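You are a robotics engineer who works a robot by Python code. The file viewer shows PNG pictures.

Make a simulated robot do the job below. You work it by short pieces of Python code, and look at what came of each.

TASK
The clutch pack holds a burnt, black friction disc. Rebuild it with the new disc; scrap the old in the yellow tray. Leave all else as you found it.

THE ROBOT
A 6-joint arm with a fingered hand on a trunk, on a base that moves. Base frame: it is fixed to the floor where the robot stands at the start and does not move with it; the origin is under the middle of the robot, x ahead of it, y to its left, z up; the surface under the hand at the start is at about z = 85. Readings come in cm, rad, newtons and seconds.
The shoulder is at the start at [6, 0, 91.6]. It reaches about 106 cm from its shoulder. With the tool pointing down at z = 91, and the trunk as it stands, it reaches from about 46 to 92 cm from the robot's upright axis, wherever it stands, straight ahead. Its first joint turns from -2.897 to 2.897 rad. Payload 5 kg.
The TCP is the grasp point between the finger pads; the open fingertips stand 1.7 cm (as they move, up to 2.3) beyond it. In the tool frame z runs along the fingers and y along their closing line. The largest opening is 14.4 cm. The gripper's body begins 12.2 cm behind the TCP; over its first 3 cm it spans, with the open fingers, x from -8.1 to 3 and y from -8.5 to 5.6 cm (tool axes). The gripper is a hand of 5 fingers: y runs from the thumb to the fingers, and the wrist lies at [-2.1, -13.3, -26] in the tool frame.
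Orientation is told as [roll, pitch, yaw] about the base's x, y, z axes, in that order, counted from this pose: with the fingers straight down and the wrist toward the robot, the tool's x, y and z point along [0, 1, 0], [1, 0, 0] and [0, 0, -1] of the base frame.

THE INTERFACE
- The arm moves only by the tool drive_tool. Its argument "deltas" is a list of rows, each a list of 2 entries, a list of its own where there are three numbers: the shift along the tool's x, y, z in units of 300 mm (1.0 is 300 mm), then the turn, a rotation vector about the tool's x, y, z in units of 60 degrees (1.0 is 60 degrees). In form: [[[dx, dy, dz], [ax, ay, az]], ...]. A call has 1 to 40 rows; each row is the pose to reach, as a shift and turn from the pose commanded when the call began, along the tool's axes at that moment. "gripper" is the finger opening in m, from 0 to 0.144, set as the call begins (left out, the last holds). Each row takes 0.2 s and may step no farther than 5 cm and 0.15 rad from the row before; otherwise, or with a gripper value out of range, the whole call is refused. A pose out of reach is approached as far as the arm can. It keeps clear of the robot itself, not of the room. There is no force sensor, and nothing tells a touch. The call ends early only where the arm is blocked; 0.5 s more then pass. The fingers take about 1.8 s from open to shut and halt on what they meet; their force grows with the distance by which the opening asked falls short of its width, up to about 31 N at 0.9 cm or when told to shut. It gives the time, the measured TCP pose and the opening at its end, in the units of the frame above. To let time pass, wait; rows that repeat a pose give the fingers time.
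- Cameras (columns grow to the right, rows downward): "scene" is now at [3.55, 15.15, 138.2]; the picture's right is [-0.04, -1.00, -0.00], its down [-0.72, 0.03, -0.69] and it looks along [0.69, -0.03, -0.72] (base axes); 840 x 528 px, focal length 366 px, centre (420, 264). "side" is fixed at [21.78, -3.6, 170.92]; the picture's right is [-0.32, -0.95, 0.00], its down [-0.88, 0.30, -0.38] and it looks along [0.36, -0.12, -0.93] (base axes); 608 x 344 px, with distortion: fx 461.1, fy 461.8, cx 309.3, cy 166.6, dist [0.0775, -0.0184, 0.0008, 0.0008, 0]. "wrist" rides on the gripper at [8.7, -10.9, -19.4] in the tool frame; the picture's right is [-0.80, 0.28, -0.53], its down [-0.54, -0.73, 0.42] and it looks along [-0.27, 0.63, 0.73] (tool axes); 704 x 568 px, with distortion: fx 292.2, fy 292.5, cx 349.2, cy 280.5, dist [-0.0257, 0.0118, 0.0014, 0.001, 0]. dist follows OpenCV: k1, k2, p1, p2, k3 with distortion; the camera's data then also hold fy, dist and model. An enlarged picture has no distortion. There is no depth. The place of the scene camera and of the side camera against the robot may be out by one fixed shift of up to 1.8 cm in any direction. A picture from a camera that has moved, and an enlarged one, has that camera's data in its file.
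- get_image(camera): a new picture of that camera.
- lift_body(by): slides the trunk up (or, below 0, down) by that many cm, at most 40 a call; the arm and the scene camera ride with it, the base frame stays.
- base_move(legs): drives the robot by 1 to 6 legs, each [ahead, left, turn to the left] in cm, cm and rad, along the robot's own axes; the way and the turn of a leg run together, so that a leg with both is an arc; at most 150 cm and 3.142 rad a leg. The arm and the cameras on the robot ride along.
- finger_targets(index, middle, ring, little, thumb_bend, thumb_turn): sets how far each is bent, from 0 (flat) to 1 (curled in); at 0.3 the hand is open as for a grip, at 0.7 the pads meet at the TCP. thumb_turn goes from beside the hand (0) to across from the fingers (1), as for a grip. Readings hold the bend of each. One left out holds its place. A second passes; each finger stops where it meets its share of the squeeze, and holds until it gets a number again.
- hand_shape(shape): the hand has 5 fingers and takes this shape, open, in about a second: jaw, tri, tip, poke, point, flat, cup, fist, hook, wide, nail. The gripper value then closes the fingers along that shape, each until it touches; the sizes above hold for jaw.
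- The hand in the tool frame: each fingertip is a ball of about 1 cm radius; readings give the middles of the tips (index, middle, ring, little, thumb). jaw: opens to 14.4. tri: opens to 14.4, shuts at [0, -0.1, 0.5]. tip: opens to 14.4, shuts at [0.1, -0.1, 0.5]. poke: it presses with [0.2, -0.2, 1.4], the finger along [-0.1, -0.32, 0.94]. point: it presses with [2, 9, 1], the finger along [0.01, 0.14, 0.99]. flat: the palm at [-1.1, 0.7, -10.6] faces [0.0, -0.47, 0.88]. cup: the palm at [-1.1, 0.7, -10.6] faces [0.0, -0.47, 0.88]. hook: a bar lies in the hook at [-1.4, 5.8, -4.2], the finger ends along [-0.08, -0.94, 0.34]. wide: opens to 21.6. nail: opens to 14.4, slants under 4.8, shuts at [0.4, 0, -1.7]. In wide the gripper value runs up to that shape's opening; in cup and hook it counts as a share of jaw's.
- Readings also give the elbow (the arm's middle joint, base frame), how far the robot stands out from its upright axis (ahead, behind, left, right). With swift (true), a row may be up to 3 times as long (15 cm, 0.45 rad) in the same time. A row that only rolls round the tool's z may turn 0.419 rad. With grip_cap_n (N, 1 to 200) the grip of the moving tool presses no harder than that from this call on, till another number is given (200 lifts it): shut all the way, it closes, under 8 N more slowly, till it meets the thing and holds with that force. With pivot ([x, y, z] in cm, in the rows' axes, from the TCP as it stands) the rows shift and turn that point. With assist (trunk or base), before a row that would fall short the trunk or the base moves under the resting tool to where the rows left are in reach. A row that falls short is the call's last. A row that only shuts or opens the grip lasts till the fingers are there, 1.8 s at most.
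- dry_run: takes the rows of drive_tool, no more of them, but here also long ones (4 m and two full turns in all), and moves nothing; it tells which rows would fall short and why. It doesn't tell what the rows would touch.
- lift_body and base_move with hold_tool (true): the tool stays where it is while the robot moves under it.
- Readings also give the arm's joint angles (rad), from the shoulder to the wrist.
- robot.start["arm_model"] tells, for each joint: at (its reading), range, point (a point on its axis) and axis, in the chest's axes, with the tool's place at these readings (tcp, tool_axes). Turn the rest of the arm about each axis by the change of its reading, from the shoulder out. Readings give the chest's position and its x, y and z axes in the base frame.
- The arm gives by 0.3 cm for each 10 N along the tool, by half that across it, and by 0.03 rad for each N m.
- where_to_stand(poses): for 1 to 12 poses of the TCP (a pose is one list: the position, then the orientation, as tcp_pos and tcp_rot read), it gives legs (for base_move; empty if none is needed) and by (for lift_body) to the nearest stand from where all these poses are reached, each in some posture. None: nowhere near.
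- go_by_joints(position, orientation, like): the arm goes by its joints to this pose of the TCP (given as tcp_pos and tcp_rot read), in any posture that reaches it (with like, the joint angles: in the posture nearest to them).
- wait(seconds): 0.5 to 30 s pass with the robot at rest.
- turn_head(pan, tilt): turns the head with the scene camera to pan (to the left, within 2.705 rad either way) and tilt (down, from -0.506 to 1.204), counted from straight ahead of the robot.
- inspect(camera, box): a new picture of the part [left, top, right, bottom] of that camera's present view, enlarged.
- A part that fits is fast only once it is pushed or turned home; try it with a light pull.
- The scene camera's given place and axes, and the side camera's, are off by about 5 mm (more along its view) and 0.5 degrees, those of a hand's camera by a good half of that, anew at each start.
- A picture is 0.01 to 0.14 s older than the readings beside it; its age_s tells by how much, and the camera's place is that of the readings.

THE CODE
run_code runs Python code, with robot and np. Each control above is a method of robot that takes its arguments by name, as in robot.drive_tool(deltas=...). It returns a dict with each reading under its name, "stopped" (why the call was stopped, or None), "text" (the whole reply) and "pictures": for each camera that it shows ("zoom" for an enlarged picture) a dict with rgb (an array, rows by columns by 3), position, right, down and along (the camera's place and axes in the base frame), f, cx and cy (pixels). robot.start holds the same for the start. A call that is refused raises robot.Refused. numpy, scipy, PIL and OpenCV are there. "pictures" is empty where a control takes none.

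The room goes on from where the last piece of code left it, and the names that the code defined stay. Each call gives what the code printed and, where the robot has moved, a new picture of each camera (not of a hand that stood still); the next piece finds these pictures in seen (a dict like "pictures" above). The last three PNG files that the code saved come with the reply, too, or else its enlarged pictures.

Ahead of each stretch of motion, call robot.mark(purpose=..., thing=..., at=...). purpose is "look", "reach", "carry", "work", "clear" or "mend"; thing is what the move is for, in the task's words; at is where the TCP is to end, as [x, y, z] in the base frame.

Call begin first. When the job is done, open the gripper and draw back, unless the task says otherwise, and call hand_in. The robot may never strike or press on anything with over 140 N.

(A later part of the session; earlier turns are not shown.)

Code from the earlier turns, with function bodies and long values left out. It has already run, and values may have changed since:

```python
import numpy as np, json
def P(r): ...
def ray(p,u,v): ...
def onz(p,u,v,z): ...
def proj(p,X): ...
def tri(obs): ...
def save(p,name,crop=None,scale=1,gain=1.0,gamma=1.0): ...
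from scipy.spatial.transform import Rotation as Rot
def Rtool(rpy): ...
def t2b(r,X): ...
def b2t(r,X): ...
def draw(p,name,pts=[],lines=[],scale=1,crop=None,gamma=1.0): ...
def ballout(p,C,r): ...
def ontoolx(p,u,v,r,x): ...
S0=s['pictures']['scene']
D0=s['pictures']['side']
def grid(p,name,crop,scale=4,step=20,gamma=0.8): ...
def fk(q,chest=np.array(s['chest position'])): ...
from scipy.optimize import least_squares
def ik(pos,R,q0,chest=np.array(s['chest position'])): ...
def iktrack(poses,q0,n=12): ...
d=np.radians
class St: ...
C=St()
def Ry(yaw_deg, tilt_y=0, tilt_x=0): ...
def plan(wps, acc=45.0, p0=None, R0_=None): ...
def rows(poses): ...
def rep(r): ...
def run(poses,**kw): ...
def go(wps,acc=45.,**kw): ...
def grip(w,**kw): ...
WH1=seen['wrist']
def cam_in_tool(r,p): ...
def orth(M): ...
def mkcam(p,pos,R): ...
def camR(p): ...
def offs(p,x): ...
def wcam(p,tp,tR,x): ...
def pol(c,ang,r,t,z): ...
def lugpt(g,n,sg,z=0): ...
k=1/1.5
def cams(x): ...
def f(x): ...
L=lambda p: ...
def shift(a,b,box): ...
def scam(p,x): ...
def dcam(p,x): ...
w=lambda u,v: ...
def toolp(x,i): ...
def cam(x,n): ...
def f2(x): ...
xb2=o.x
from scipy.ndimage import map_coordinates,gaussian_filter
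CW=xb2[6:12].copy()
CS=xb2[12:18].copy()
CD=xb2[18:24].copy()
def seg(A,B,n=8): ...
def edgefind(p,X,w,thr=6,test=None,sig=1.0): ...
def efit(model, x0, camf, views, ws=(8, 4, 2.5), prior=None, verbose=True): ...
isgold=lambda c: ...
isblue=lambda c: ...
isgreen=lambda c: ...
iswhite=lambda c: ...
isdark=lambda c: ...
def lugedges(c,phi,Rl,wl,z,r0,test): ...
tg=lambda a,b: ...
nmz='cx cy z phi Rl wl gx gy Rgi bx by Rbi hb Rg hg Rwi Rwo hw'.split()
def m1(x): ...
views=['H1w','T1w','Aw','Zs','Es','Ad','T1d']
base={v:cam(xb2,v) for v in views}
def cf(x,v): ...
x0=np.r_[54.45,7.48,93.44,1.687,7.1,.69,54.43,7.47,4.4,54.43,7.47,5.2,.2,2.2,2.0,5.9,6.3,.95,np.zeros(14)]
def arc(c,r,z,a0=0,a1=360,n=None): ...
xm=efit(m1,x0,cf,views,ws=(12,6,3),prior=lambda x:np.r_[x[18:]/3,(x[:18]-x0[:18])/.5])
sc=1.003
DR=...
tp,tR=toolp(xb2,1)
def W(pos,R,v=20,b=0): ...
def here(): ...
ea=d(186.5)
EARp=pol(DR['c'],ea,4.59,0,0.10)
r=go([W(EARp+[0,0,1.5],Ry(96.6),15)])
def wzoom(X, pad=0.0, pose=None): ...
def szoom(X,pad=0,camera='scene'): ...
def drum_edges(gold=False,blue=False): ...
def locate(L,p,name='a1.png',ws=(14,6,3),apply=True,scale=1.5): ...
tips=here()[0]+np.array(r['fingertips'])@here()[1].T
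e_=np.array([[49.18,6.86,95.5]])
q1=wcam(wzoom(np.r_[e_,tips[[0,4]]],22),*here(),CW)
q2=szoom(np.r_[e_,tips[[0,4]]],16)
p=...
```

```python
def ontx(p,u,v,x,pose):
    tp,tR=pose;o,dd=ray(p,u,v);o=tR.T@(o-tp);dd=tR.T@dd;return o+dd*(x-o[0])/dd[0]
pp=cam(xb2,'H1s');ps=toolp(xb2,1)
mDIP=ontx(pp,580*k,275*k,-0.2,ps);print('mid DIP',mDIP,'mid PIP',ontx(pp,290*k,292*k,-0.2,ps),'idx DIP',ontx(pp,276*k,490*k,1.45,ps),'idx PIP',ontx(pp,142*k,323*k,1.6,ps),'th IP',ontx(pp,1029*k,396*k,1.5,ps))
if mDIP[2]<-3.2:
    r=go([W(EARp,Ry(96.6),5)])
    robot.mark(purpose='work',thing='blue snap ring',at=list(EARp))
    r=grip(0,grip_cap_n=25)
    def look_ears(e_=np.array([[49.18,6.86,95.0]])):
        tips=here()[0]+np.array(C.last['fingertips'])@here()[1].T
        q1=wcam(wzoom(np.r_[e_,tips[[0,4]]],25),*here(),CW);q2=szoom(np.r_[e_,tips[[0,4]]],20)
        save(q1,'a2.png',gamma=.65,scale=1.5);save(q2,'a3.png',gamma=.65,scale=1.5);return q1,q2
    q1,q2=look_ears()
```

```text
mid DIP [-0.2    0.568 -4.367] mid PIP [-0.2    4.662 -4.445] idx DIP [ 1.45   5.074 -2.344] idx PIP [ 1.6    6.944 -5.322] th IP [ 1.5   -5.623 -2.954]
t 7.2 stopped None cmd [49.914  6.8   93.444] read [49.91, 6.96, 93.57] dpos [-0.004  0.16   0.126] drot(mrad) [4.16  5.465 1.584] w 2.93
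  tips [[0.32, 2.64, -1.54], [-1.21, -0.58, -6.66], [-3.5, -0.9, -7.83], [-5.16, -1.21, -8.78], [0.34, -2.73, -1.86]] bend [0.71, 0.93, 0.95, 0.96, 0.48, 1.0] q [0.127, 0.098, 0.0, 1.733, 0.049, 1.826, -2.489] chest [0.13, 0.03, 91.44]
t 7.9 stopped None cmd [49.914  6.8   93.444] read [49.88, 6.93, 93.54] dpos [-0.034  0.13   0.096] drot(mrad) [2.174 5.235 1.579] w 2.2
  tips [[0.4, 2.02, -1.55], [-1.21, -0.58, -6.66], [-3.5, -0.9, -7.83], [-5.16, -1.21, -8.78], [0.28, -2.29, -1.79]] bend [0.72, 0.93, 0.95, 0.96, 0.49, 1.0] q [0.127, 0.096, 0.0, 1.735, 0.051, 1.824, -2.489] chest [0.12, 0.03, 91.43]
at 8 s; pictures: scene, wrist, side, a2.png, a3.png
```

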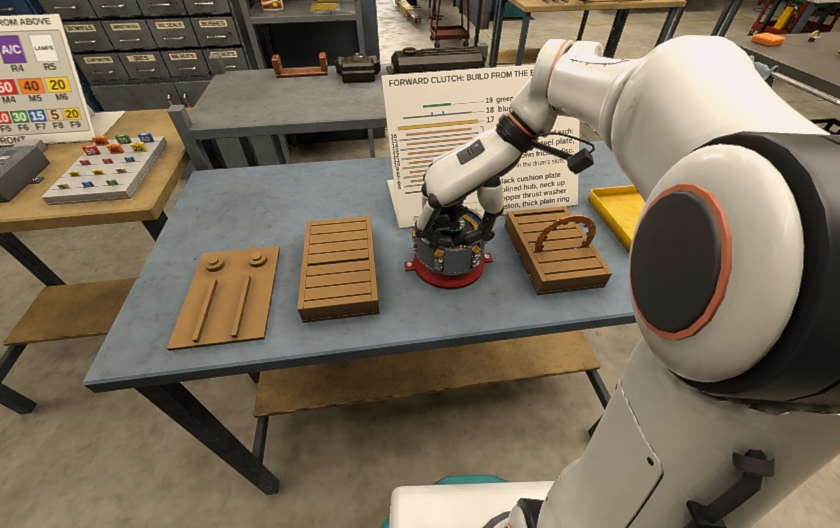

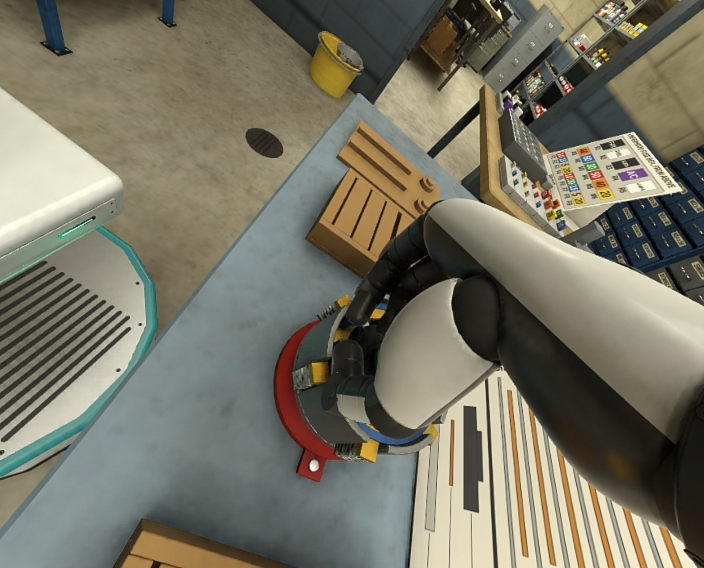

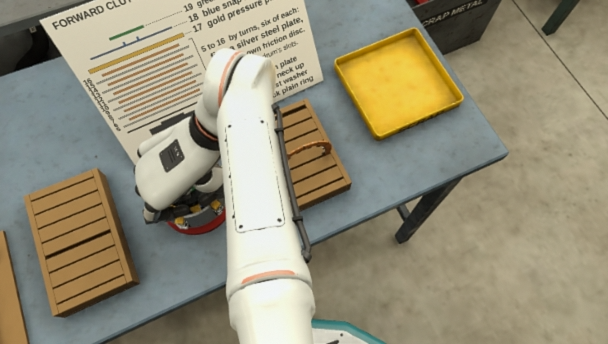

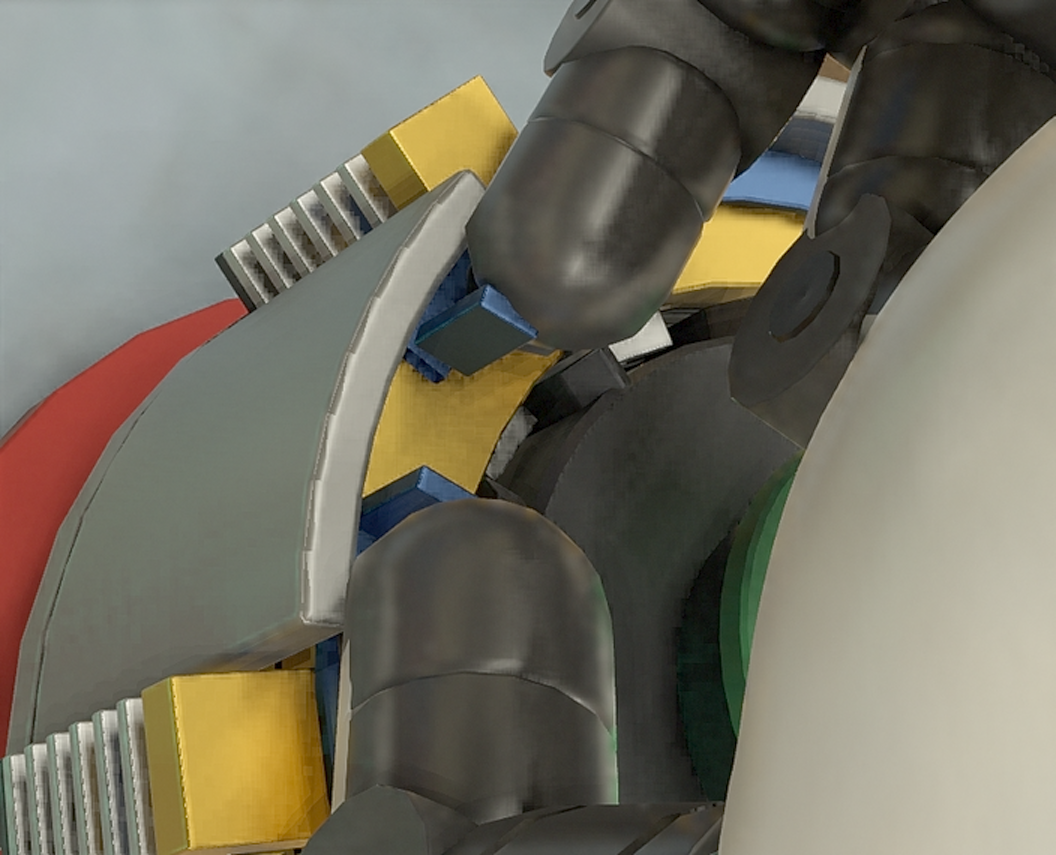

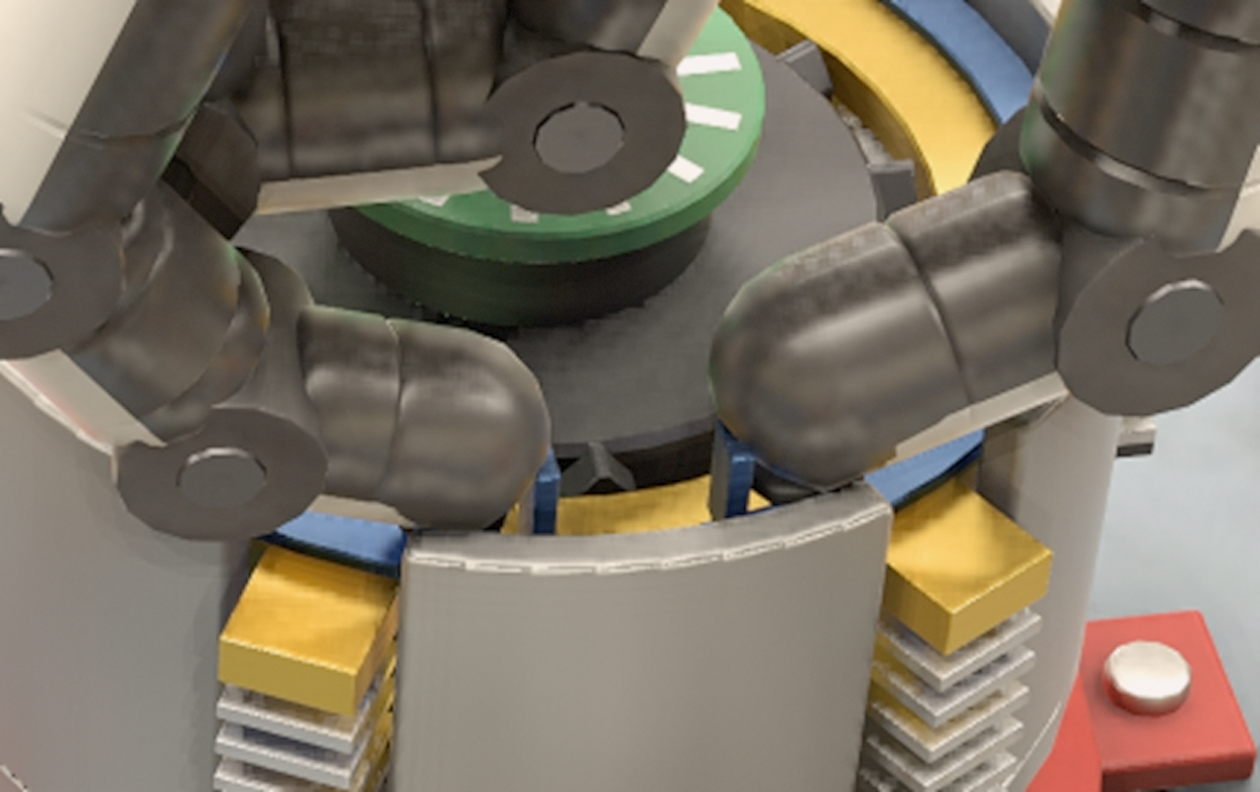

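```python
g=robot.get_image(camera='scene');print(g['text'])
r=robot.wait(seconds=0.5);rep(r)
q1,q2=look_ears()
```

```text
taken
t 8.9 stopped None cmd [49.914  6.8   93.444] read [49.92, 6.99, 93.6] dpos [0.006 0.19  0.156] drot(mrad) [0.187 5.004 1.574] w 1.41
  tips [[0.46, 1.59, -1.55], [-1.18, -0.6, -7.6], [-3.44, -1.01, -8.7], [-5.08, -1.01, -9.53], [0.3, -1.91, -1.85]] bend [0.73, 0.97, 0.99, 1.0, 0.5, 1.0] q [0.126, 0.096, 0.0, 1.733, 0.049, 1.824, -2.485] chest [0.13, 0.05, 91.44]
at 9 s; pictures: scene, wrist, side, a2.png, a3.png
```

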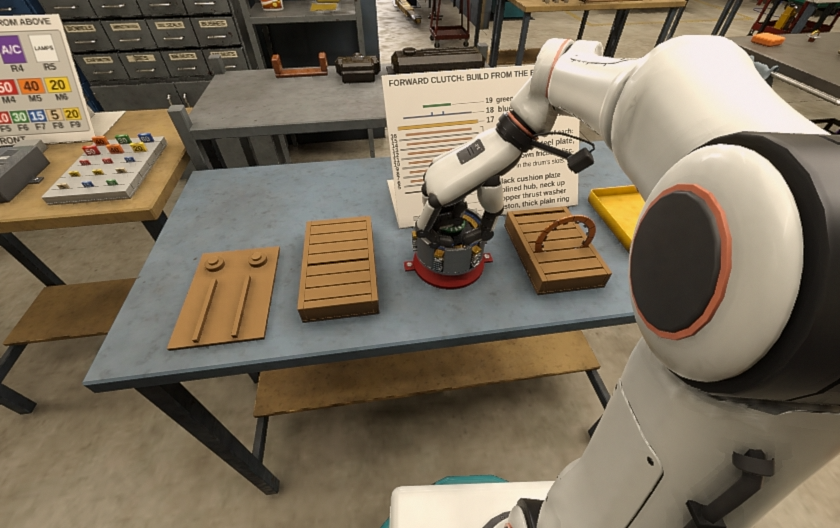

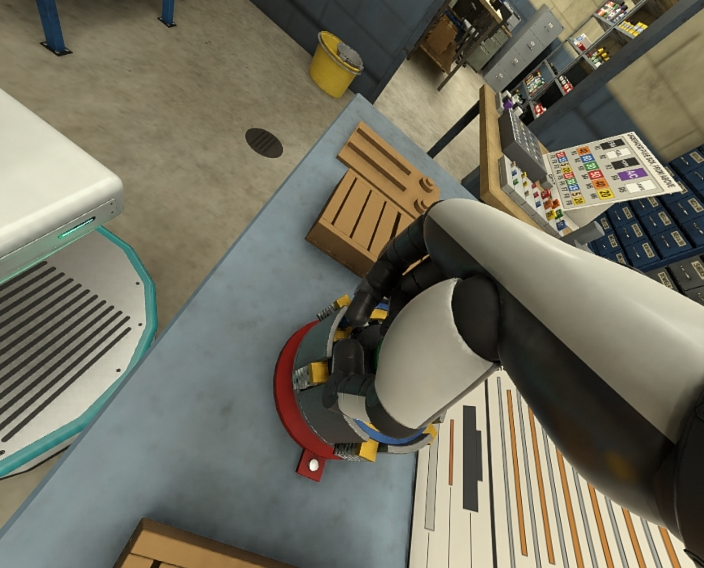

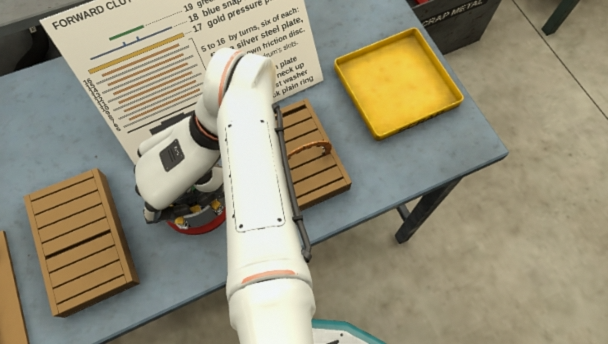

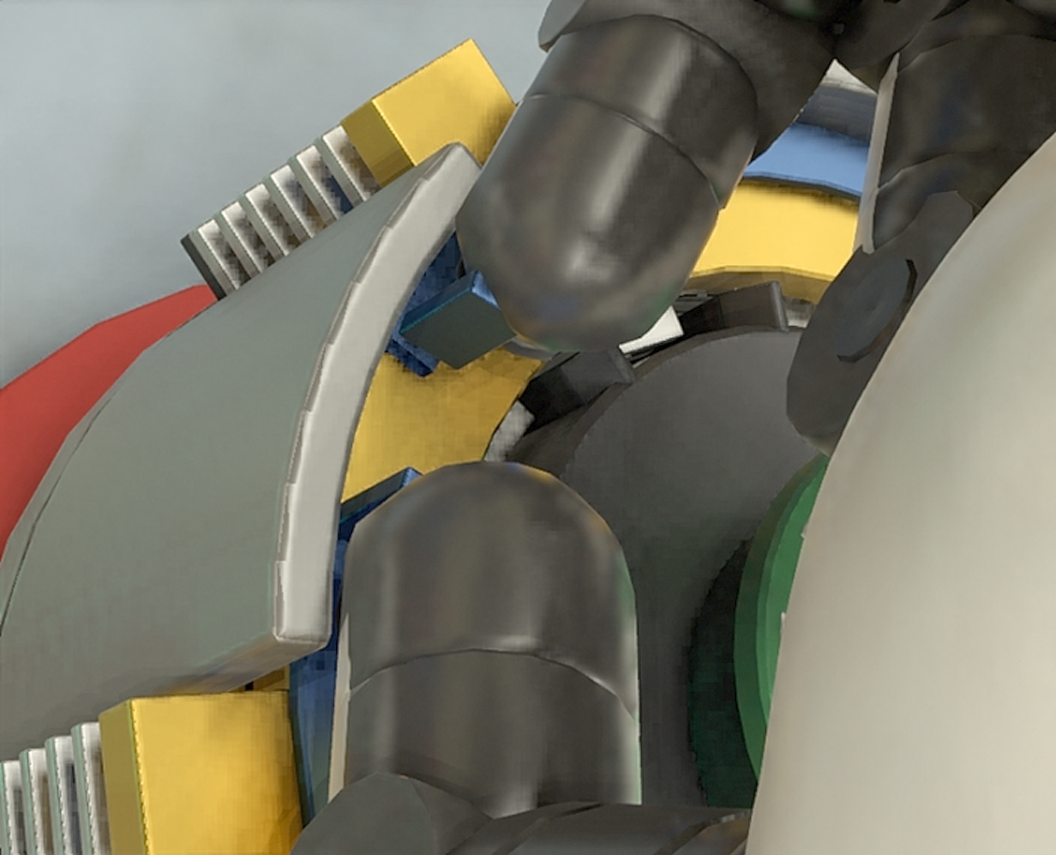

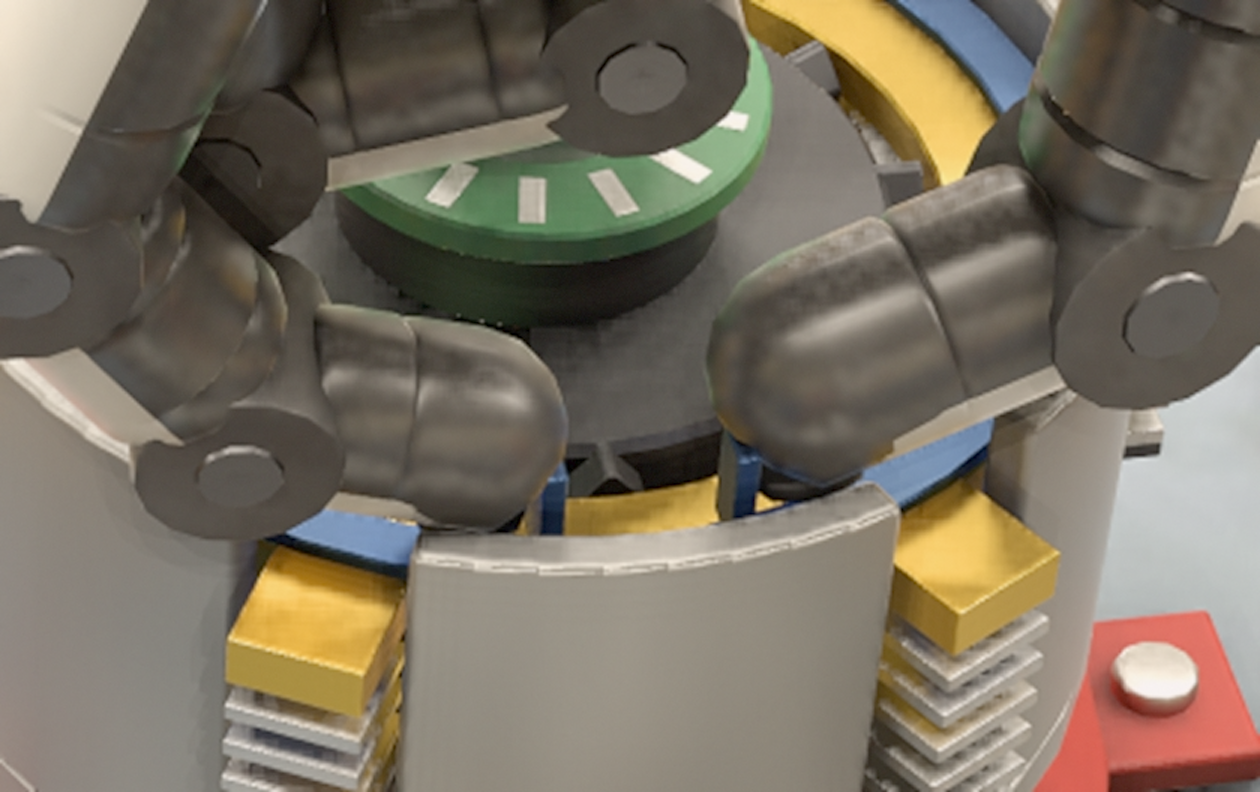

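```python
robot.mark(purpose='carry',thing='blue snap ring',at=[38.8,46.5,86.9])
r=go([W(EARp+[0,0,0.8],Ry(96.6),2.5)])
q1,q2=look_ears()
save(szoom(arc(DR['c'],7.6,0),8),'a1.png',scale=1.5,gamma=.7)
```

```text
t 9.8 stopped None cmd [49.914  6.8   94.244] read [49.74, 6.96, 94.35] dpos [-0.174  0.16   0.106] drot(mrad) [1.293 4.127 2.579] w 1.14
  tips [[0.41, 1.54, -1.57], [-1.21, -0.28, -8.27], [-3.5, -0.71, -9.21], [-5.32, -0.65, -9.96], [0.36, -1.92, -1.67]] bend [0.73, 1.0, 1.0, 1.0, 0.51, 1.0] q [0.126, 0.091, 0.0, 1.723, 0.038, 1.845, -2.489] chest [0.12, 0.04, 91.44]
at 10 s; pictures: scene, wrist, side, a2.png, a3.png, a1.png
```

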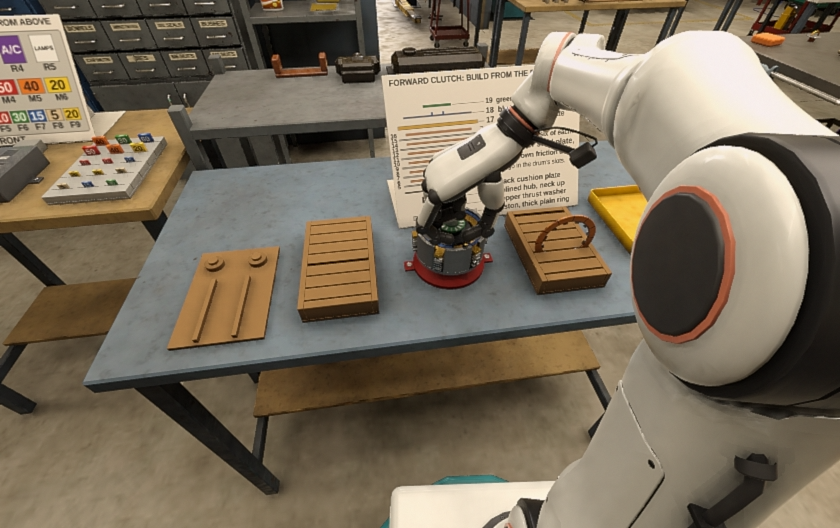

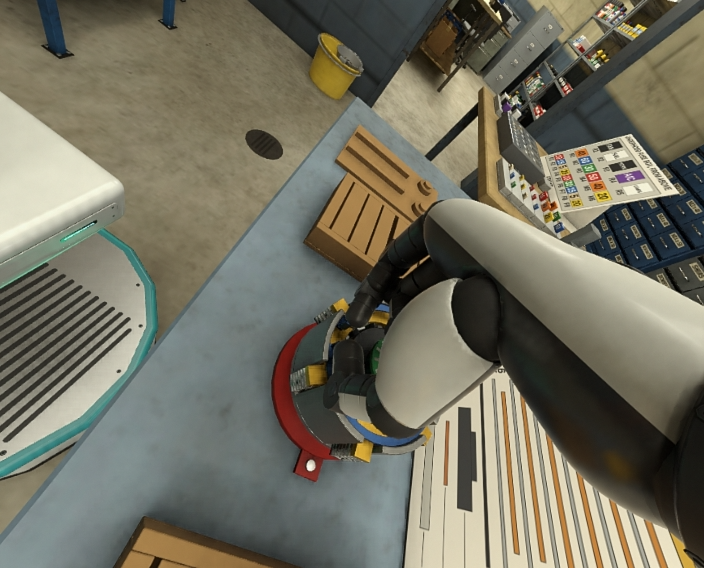

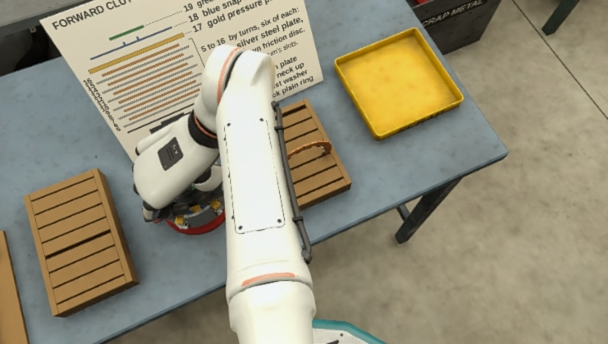

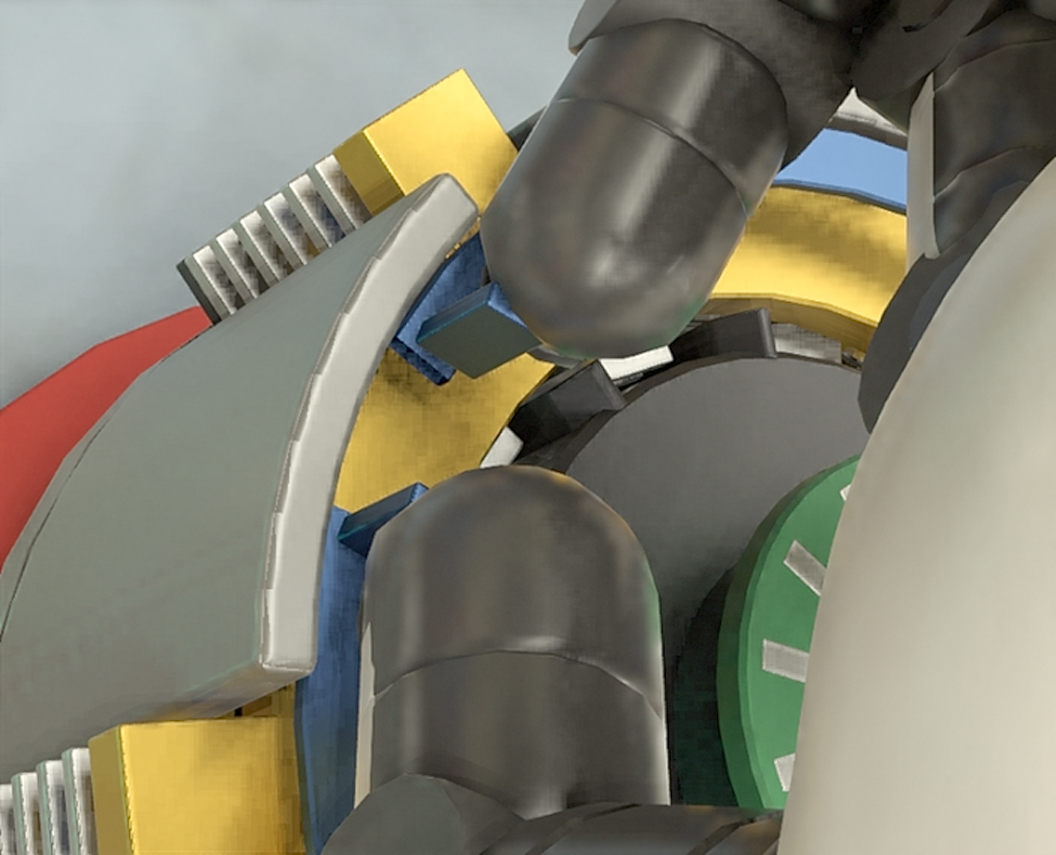

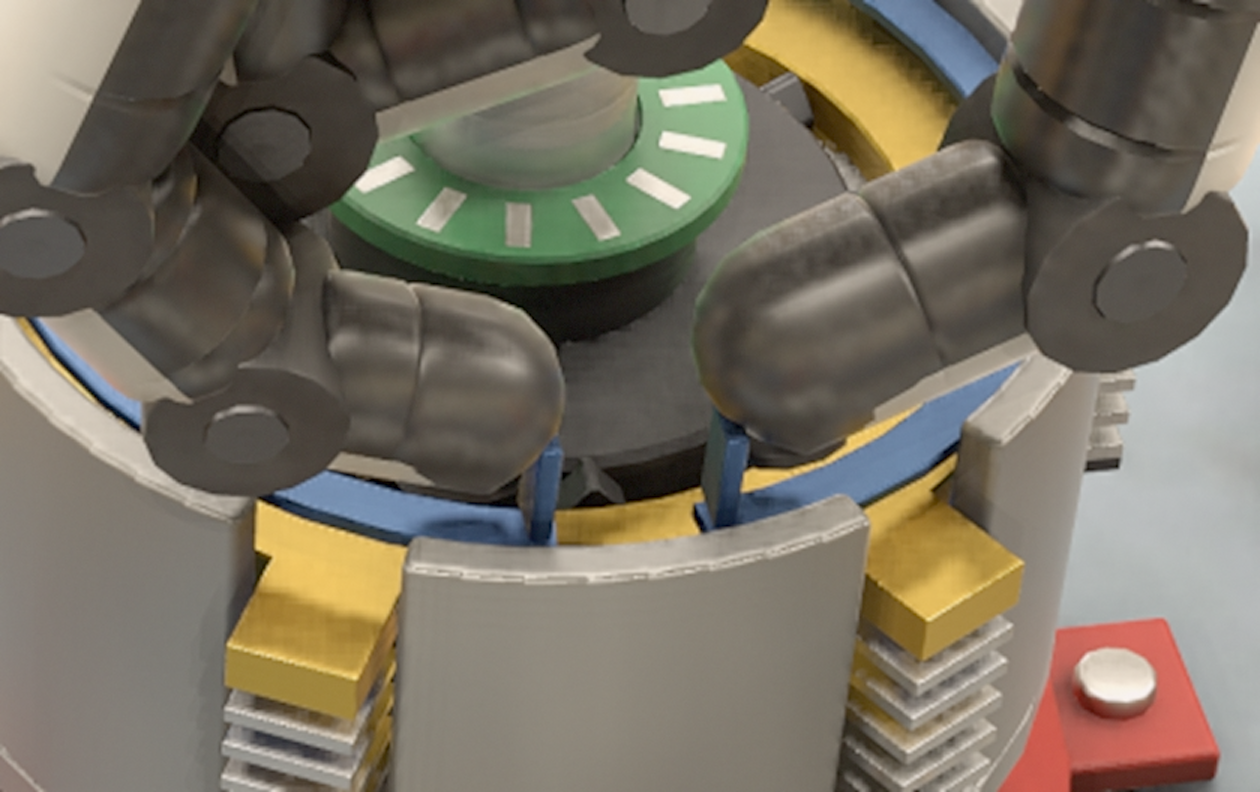

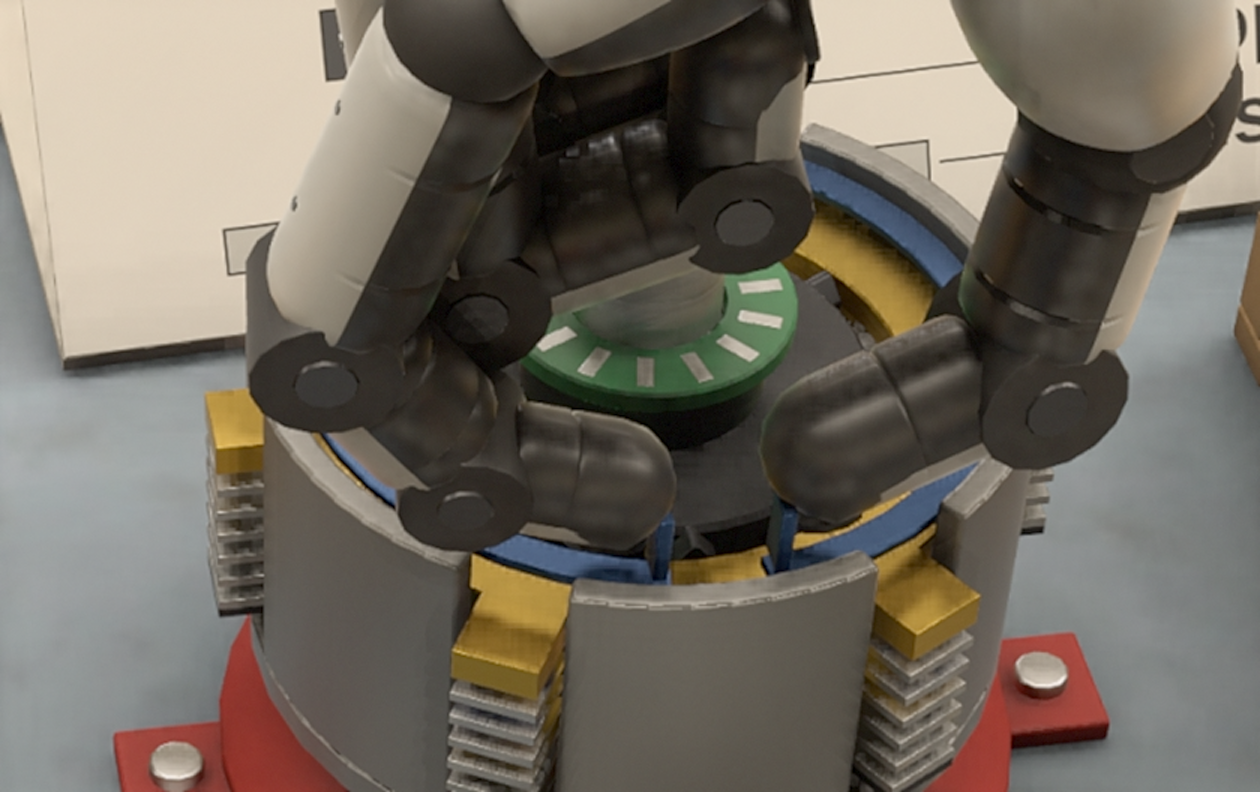

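```python
r=go([W(EARp+[0,0,5.0],Ry(96.6),6)],acc=25)
rc=DR['c']+[0,0,4.5]
R1s=szoom(arc(rc,7.2,0),10);R1w=wcam(wzoom(arc(rc,6.8,0)),*here(),CW);R1d=szoom(arc(rc,7.2,0),8,'side')
save(R1s,'a1.png',scale=1.5,gamma=.7);save(R1w,'a2.png',scale=1.5,gamma=.7);save(R1d,'a3.png',scale=1.8,gamma=.7)
```

```text
t 11.3 stopped None cmd [49.914  6.8   98.444] read [49.9, 7.03, 98.55] dpos [-0.014  0.23   0.106] drot(mrad) [1.183 5.119 0.576] w 1.14
  tips [[0.41, 1.54, -1.57], [-1.21, -0.28, -8.27], [-3.65, -0.62, -9.32], [-5.32, -0.65, -9.96], [0.36, -2.04, -1.76]] bend [0.74, 1.0, 1.0, 1.0, 0.51, 1.0] q [0.127, 0.079, 0.0, 1.634, -0.017, 1.96, -2.487] chest [0.12, 0.04, 91.43]
at 11 s; pictures: scene, wrist, side, a1.png, a2.png, a3.png
```

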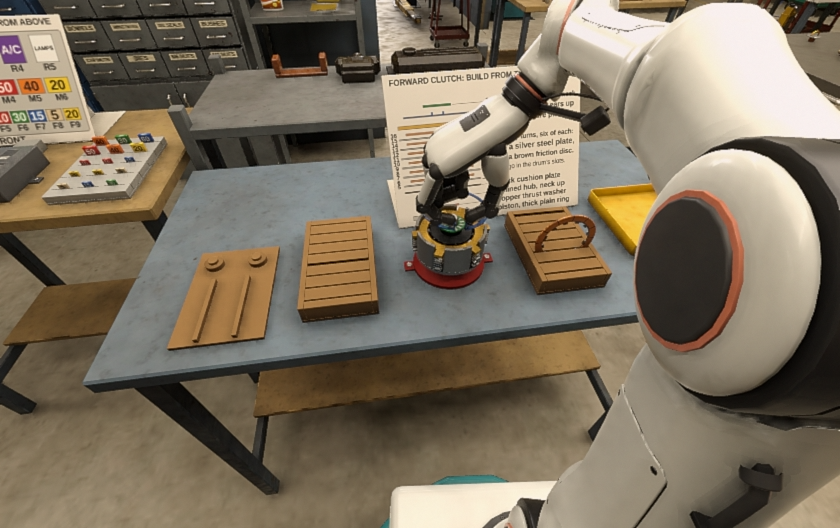

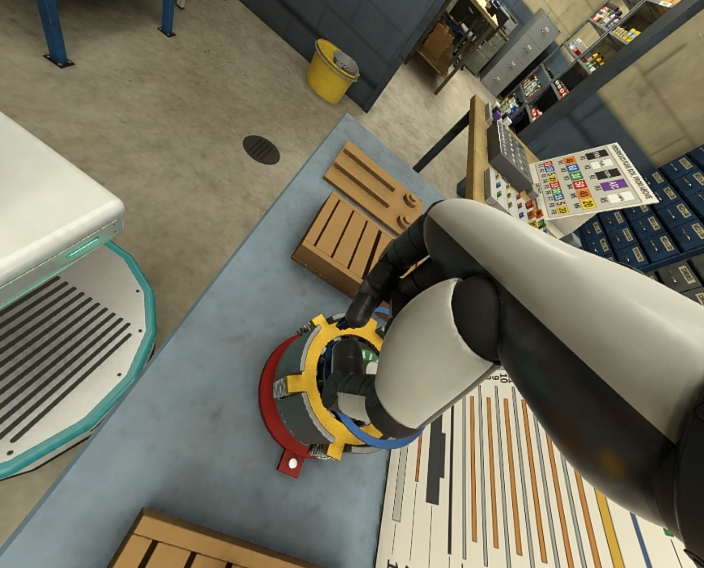

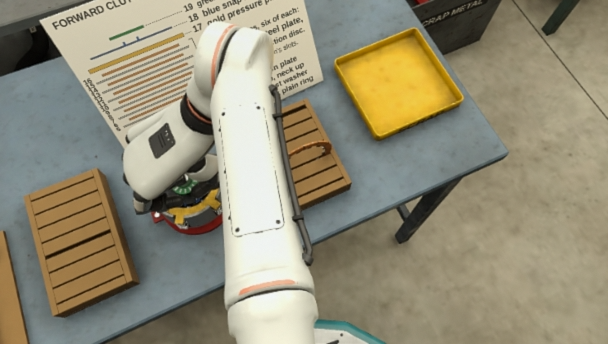

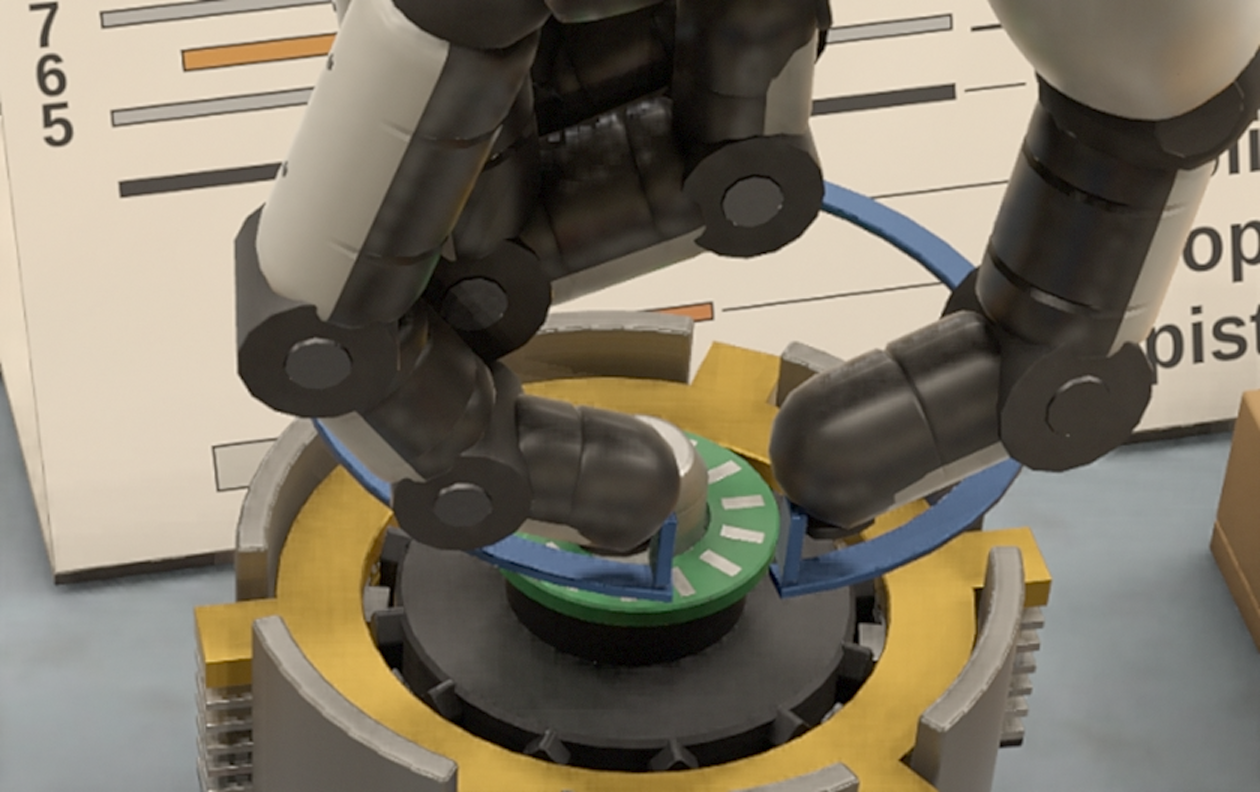

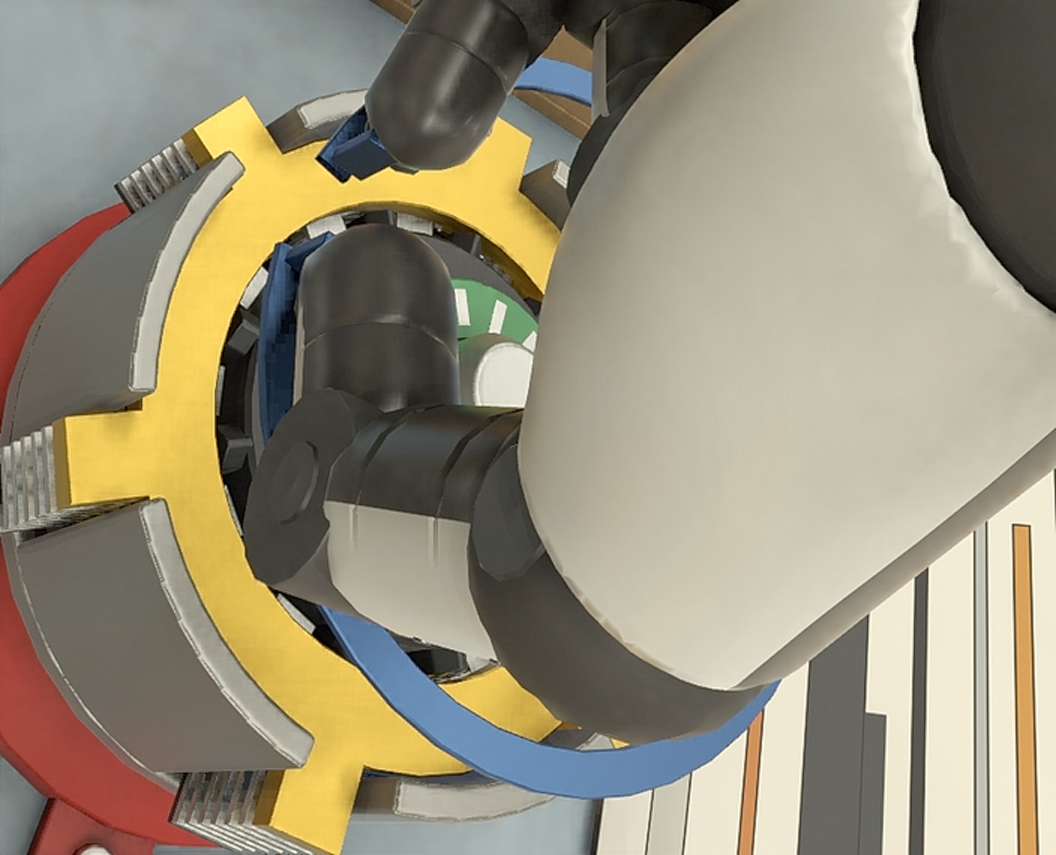

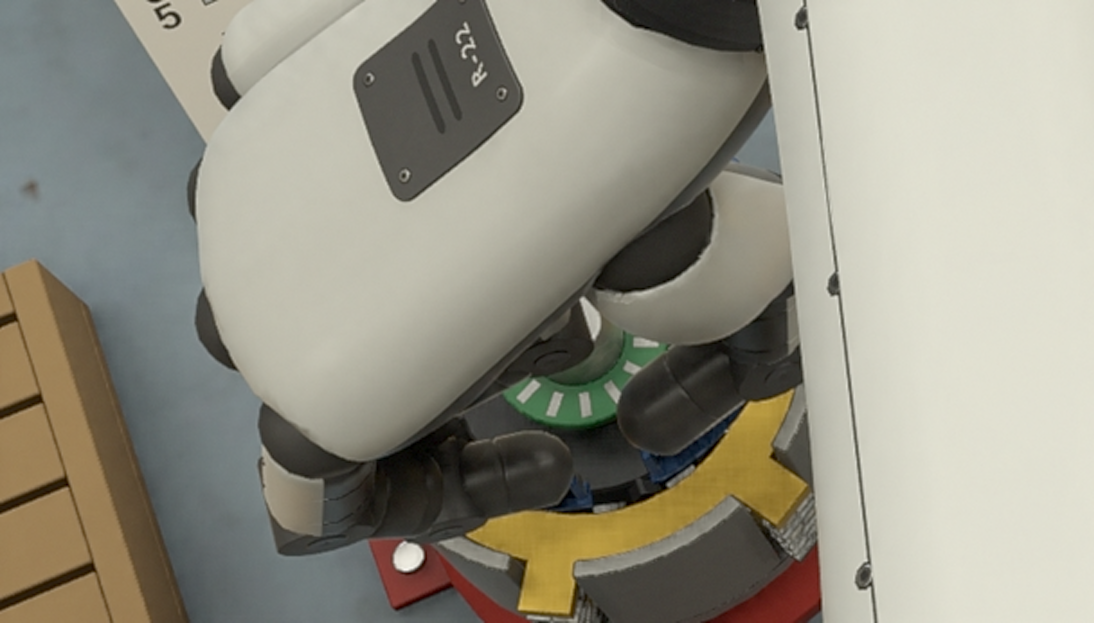

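```python
def posed(x,X):
    return x[:3]+X@Rot.from_rotvec([x[3],x[4],0]).as_matrix().T
tb=lambda a,b:isblue(a) and not isblue(b)
O=np.zeros(3)
def ringm(x): return [('i',posed(x,arc(O,5.175,.22,200,530,120)),tb),('o',posed(x,arc(O,x[5],.22,200,530,120)),tb)]
def fitring(cams_,c0,ws=(25,12,6,3)):
    x0=np.r_[c0,0,0,5.87];vs=list(cams_)
    x=efit(ringm,x0,lambda x,v:cams_[v],vs,ws=ws,prior=lambda x:(x-x0)/[.5,.5,.5,.05,.05,.05])
    print('ring',x)
    for i,v in enumerate(vs): draw(cams_[v],'a%d.png'%(i+1),lines=[(X,(255,0,0)) for _,X,_ in ringm(x)],scale=1.5,gamma=.8)
    return x
def reshift(p,L,ws=(14,6,3)):
    # let a fixed camera's picture slide onto the drum's model
    def cf_(x,v):
        q=dict(p);q['cx']+=x[0];q['cy']+=x[1];return q
    x=efit(lambda x:L,np.zeros(2),cf_,['s'],ws=ws,prior=lambda x:x/10);print('shift',x);return cf_(x,0)
R1w=locate(drum_edges(True),R1w,None);R1s=reshift(R1s,drum_edges(True))
xr=fitring({'s':R1s,'w':R1w},DR['c']+[0,0,4.7]);print(here()[0],xr[:3]-here()[0])
```

```text
n 179 med 0.36 inl 0.95
tool correction [-0.052 -0.007 -0.014] [ 2.98  -2.019 -1.634]
off [-0.077  0.133  0.082] offR [ 6.836 -2.635 -1.05 ]
n 178 med 0.48 inl 0.91
shift [ 3.907 -1.084]
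n 127 med 0.51 inl 0.86
ring [54.306  7.084 98.164  0.035  0.02   5.821]
[49.837  6.933 98.526] [ 4.469  0.151 -0.362]
at 11 s; pictures: a1.png, a2.png
```

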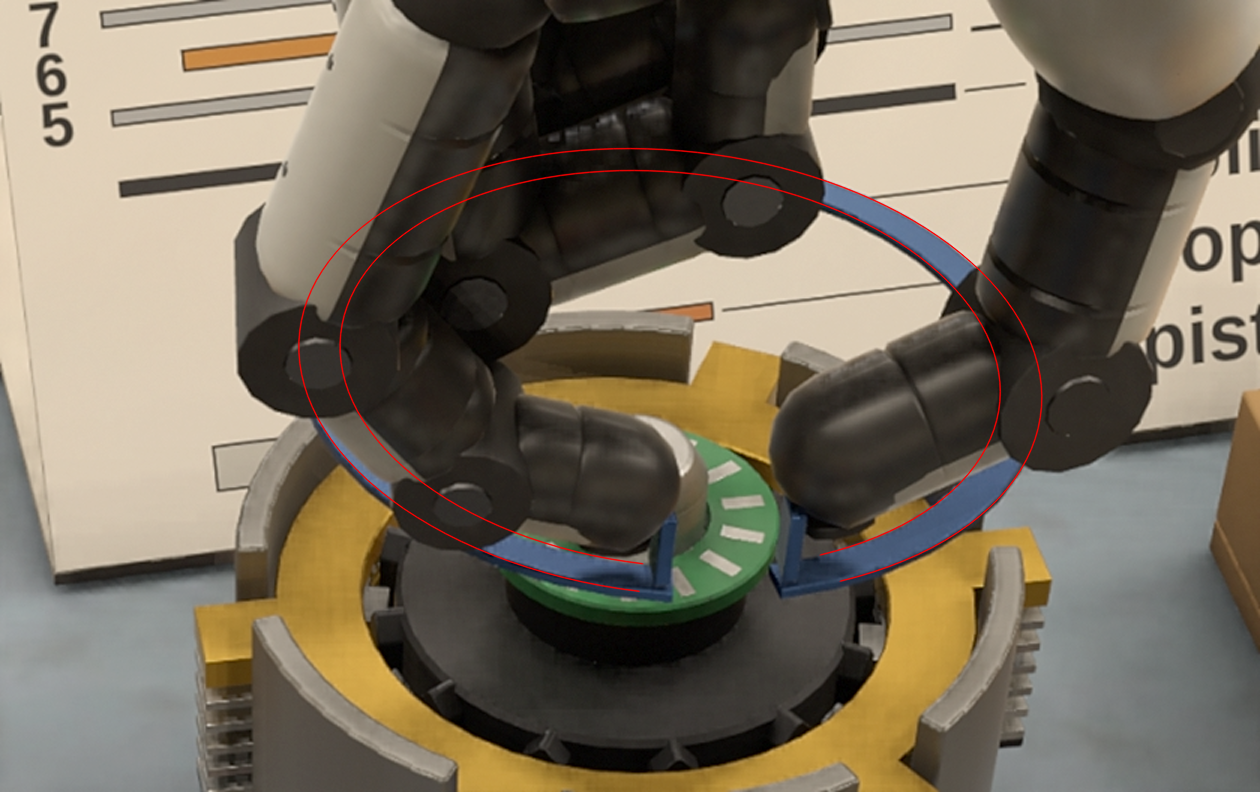

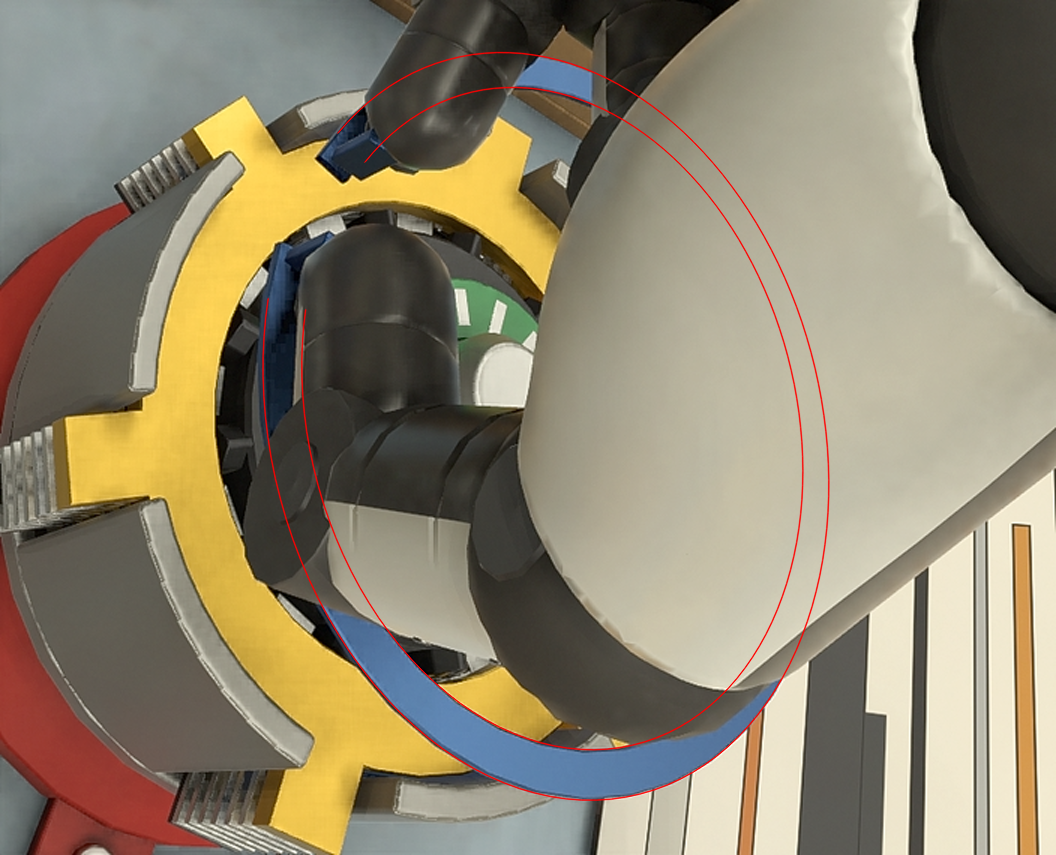

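```python
RB=Rot.from_rotvec([.003,-.001,-.002]).as_matrix()
def resync():
    C.offR=RB@Rtool(C.last['tcp_rot'])@C.R.T
tp,tR=here();rin=tR.T@(xr[:3]-tp)
Rr=Rot.from_rotvec([-xr[3],-xr[4],0]).as_matrix()@tR
RINGc=np.array([43.7,47.4,86.75]);tgt=RINGc-Rr@rin;print(tgt)
robot.mark(purpose='carry',thing='blue snap ring',at=list(tgt))
r=go([W([48,17,99],tR,18,6),W(tgt+[0,0,7],Rr,20,5),W(tgt+[0,0,1.2],Rr,10),W(tgt,Rr,3)],acc=30)
Q1s=szoom(arc(RINGc,8.5,0),8);Q1w=wcam(wzoom(arc(RINGc,8,0)),*here(),CW)
save(Q1s,'a1.png',scale=1.5,gamma=.8);save(Q1w,'a2.png',scale=1.5,gamma=.8)
```

```text
[39.225 47.26  87.027]
t 15.4 stopped None cmd [39.302 47.127 86.945] read [39.1, 47.26, 87.02] dpos [-0.202  0.133  0.075] drot(mrad) [1.105 2.176 1.636] w 1.1
  tips [[0.41, 1.54, -1.57], [-1.21, -0.28, -8.27], [-3.65, -0.62, -9.32], [-5.32, -0.65, -9.96], [0.21, -1.93, -1.68]] bend [0.73, 1.0, 1.0, 1.0, 0.51, 1.0] q [-0.768, 0.206, 0.0, 1.749, 0.342, 1.03, -1.525] chest [-0.01, 0.12, 91.59]
at 15 s; pictures: scene, wrist, side, a1.png, a2.png
```

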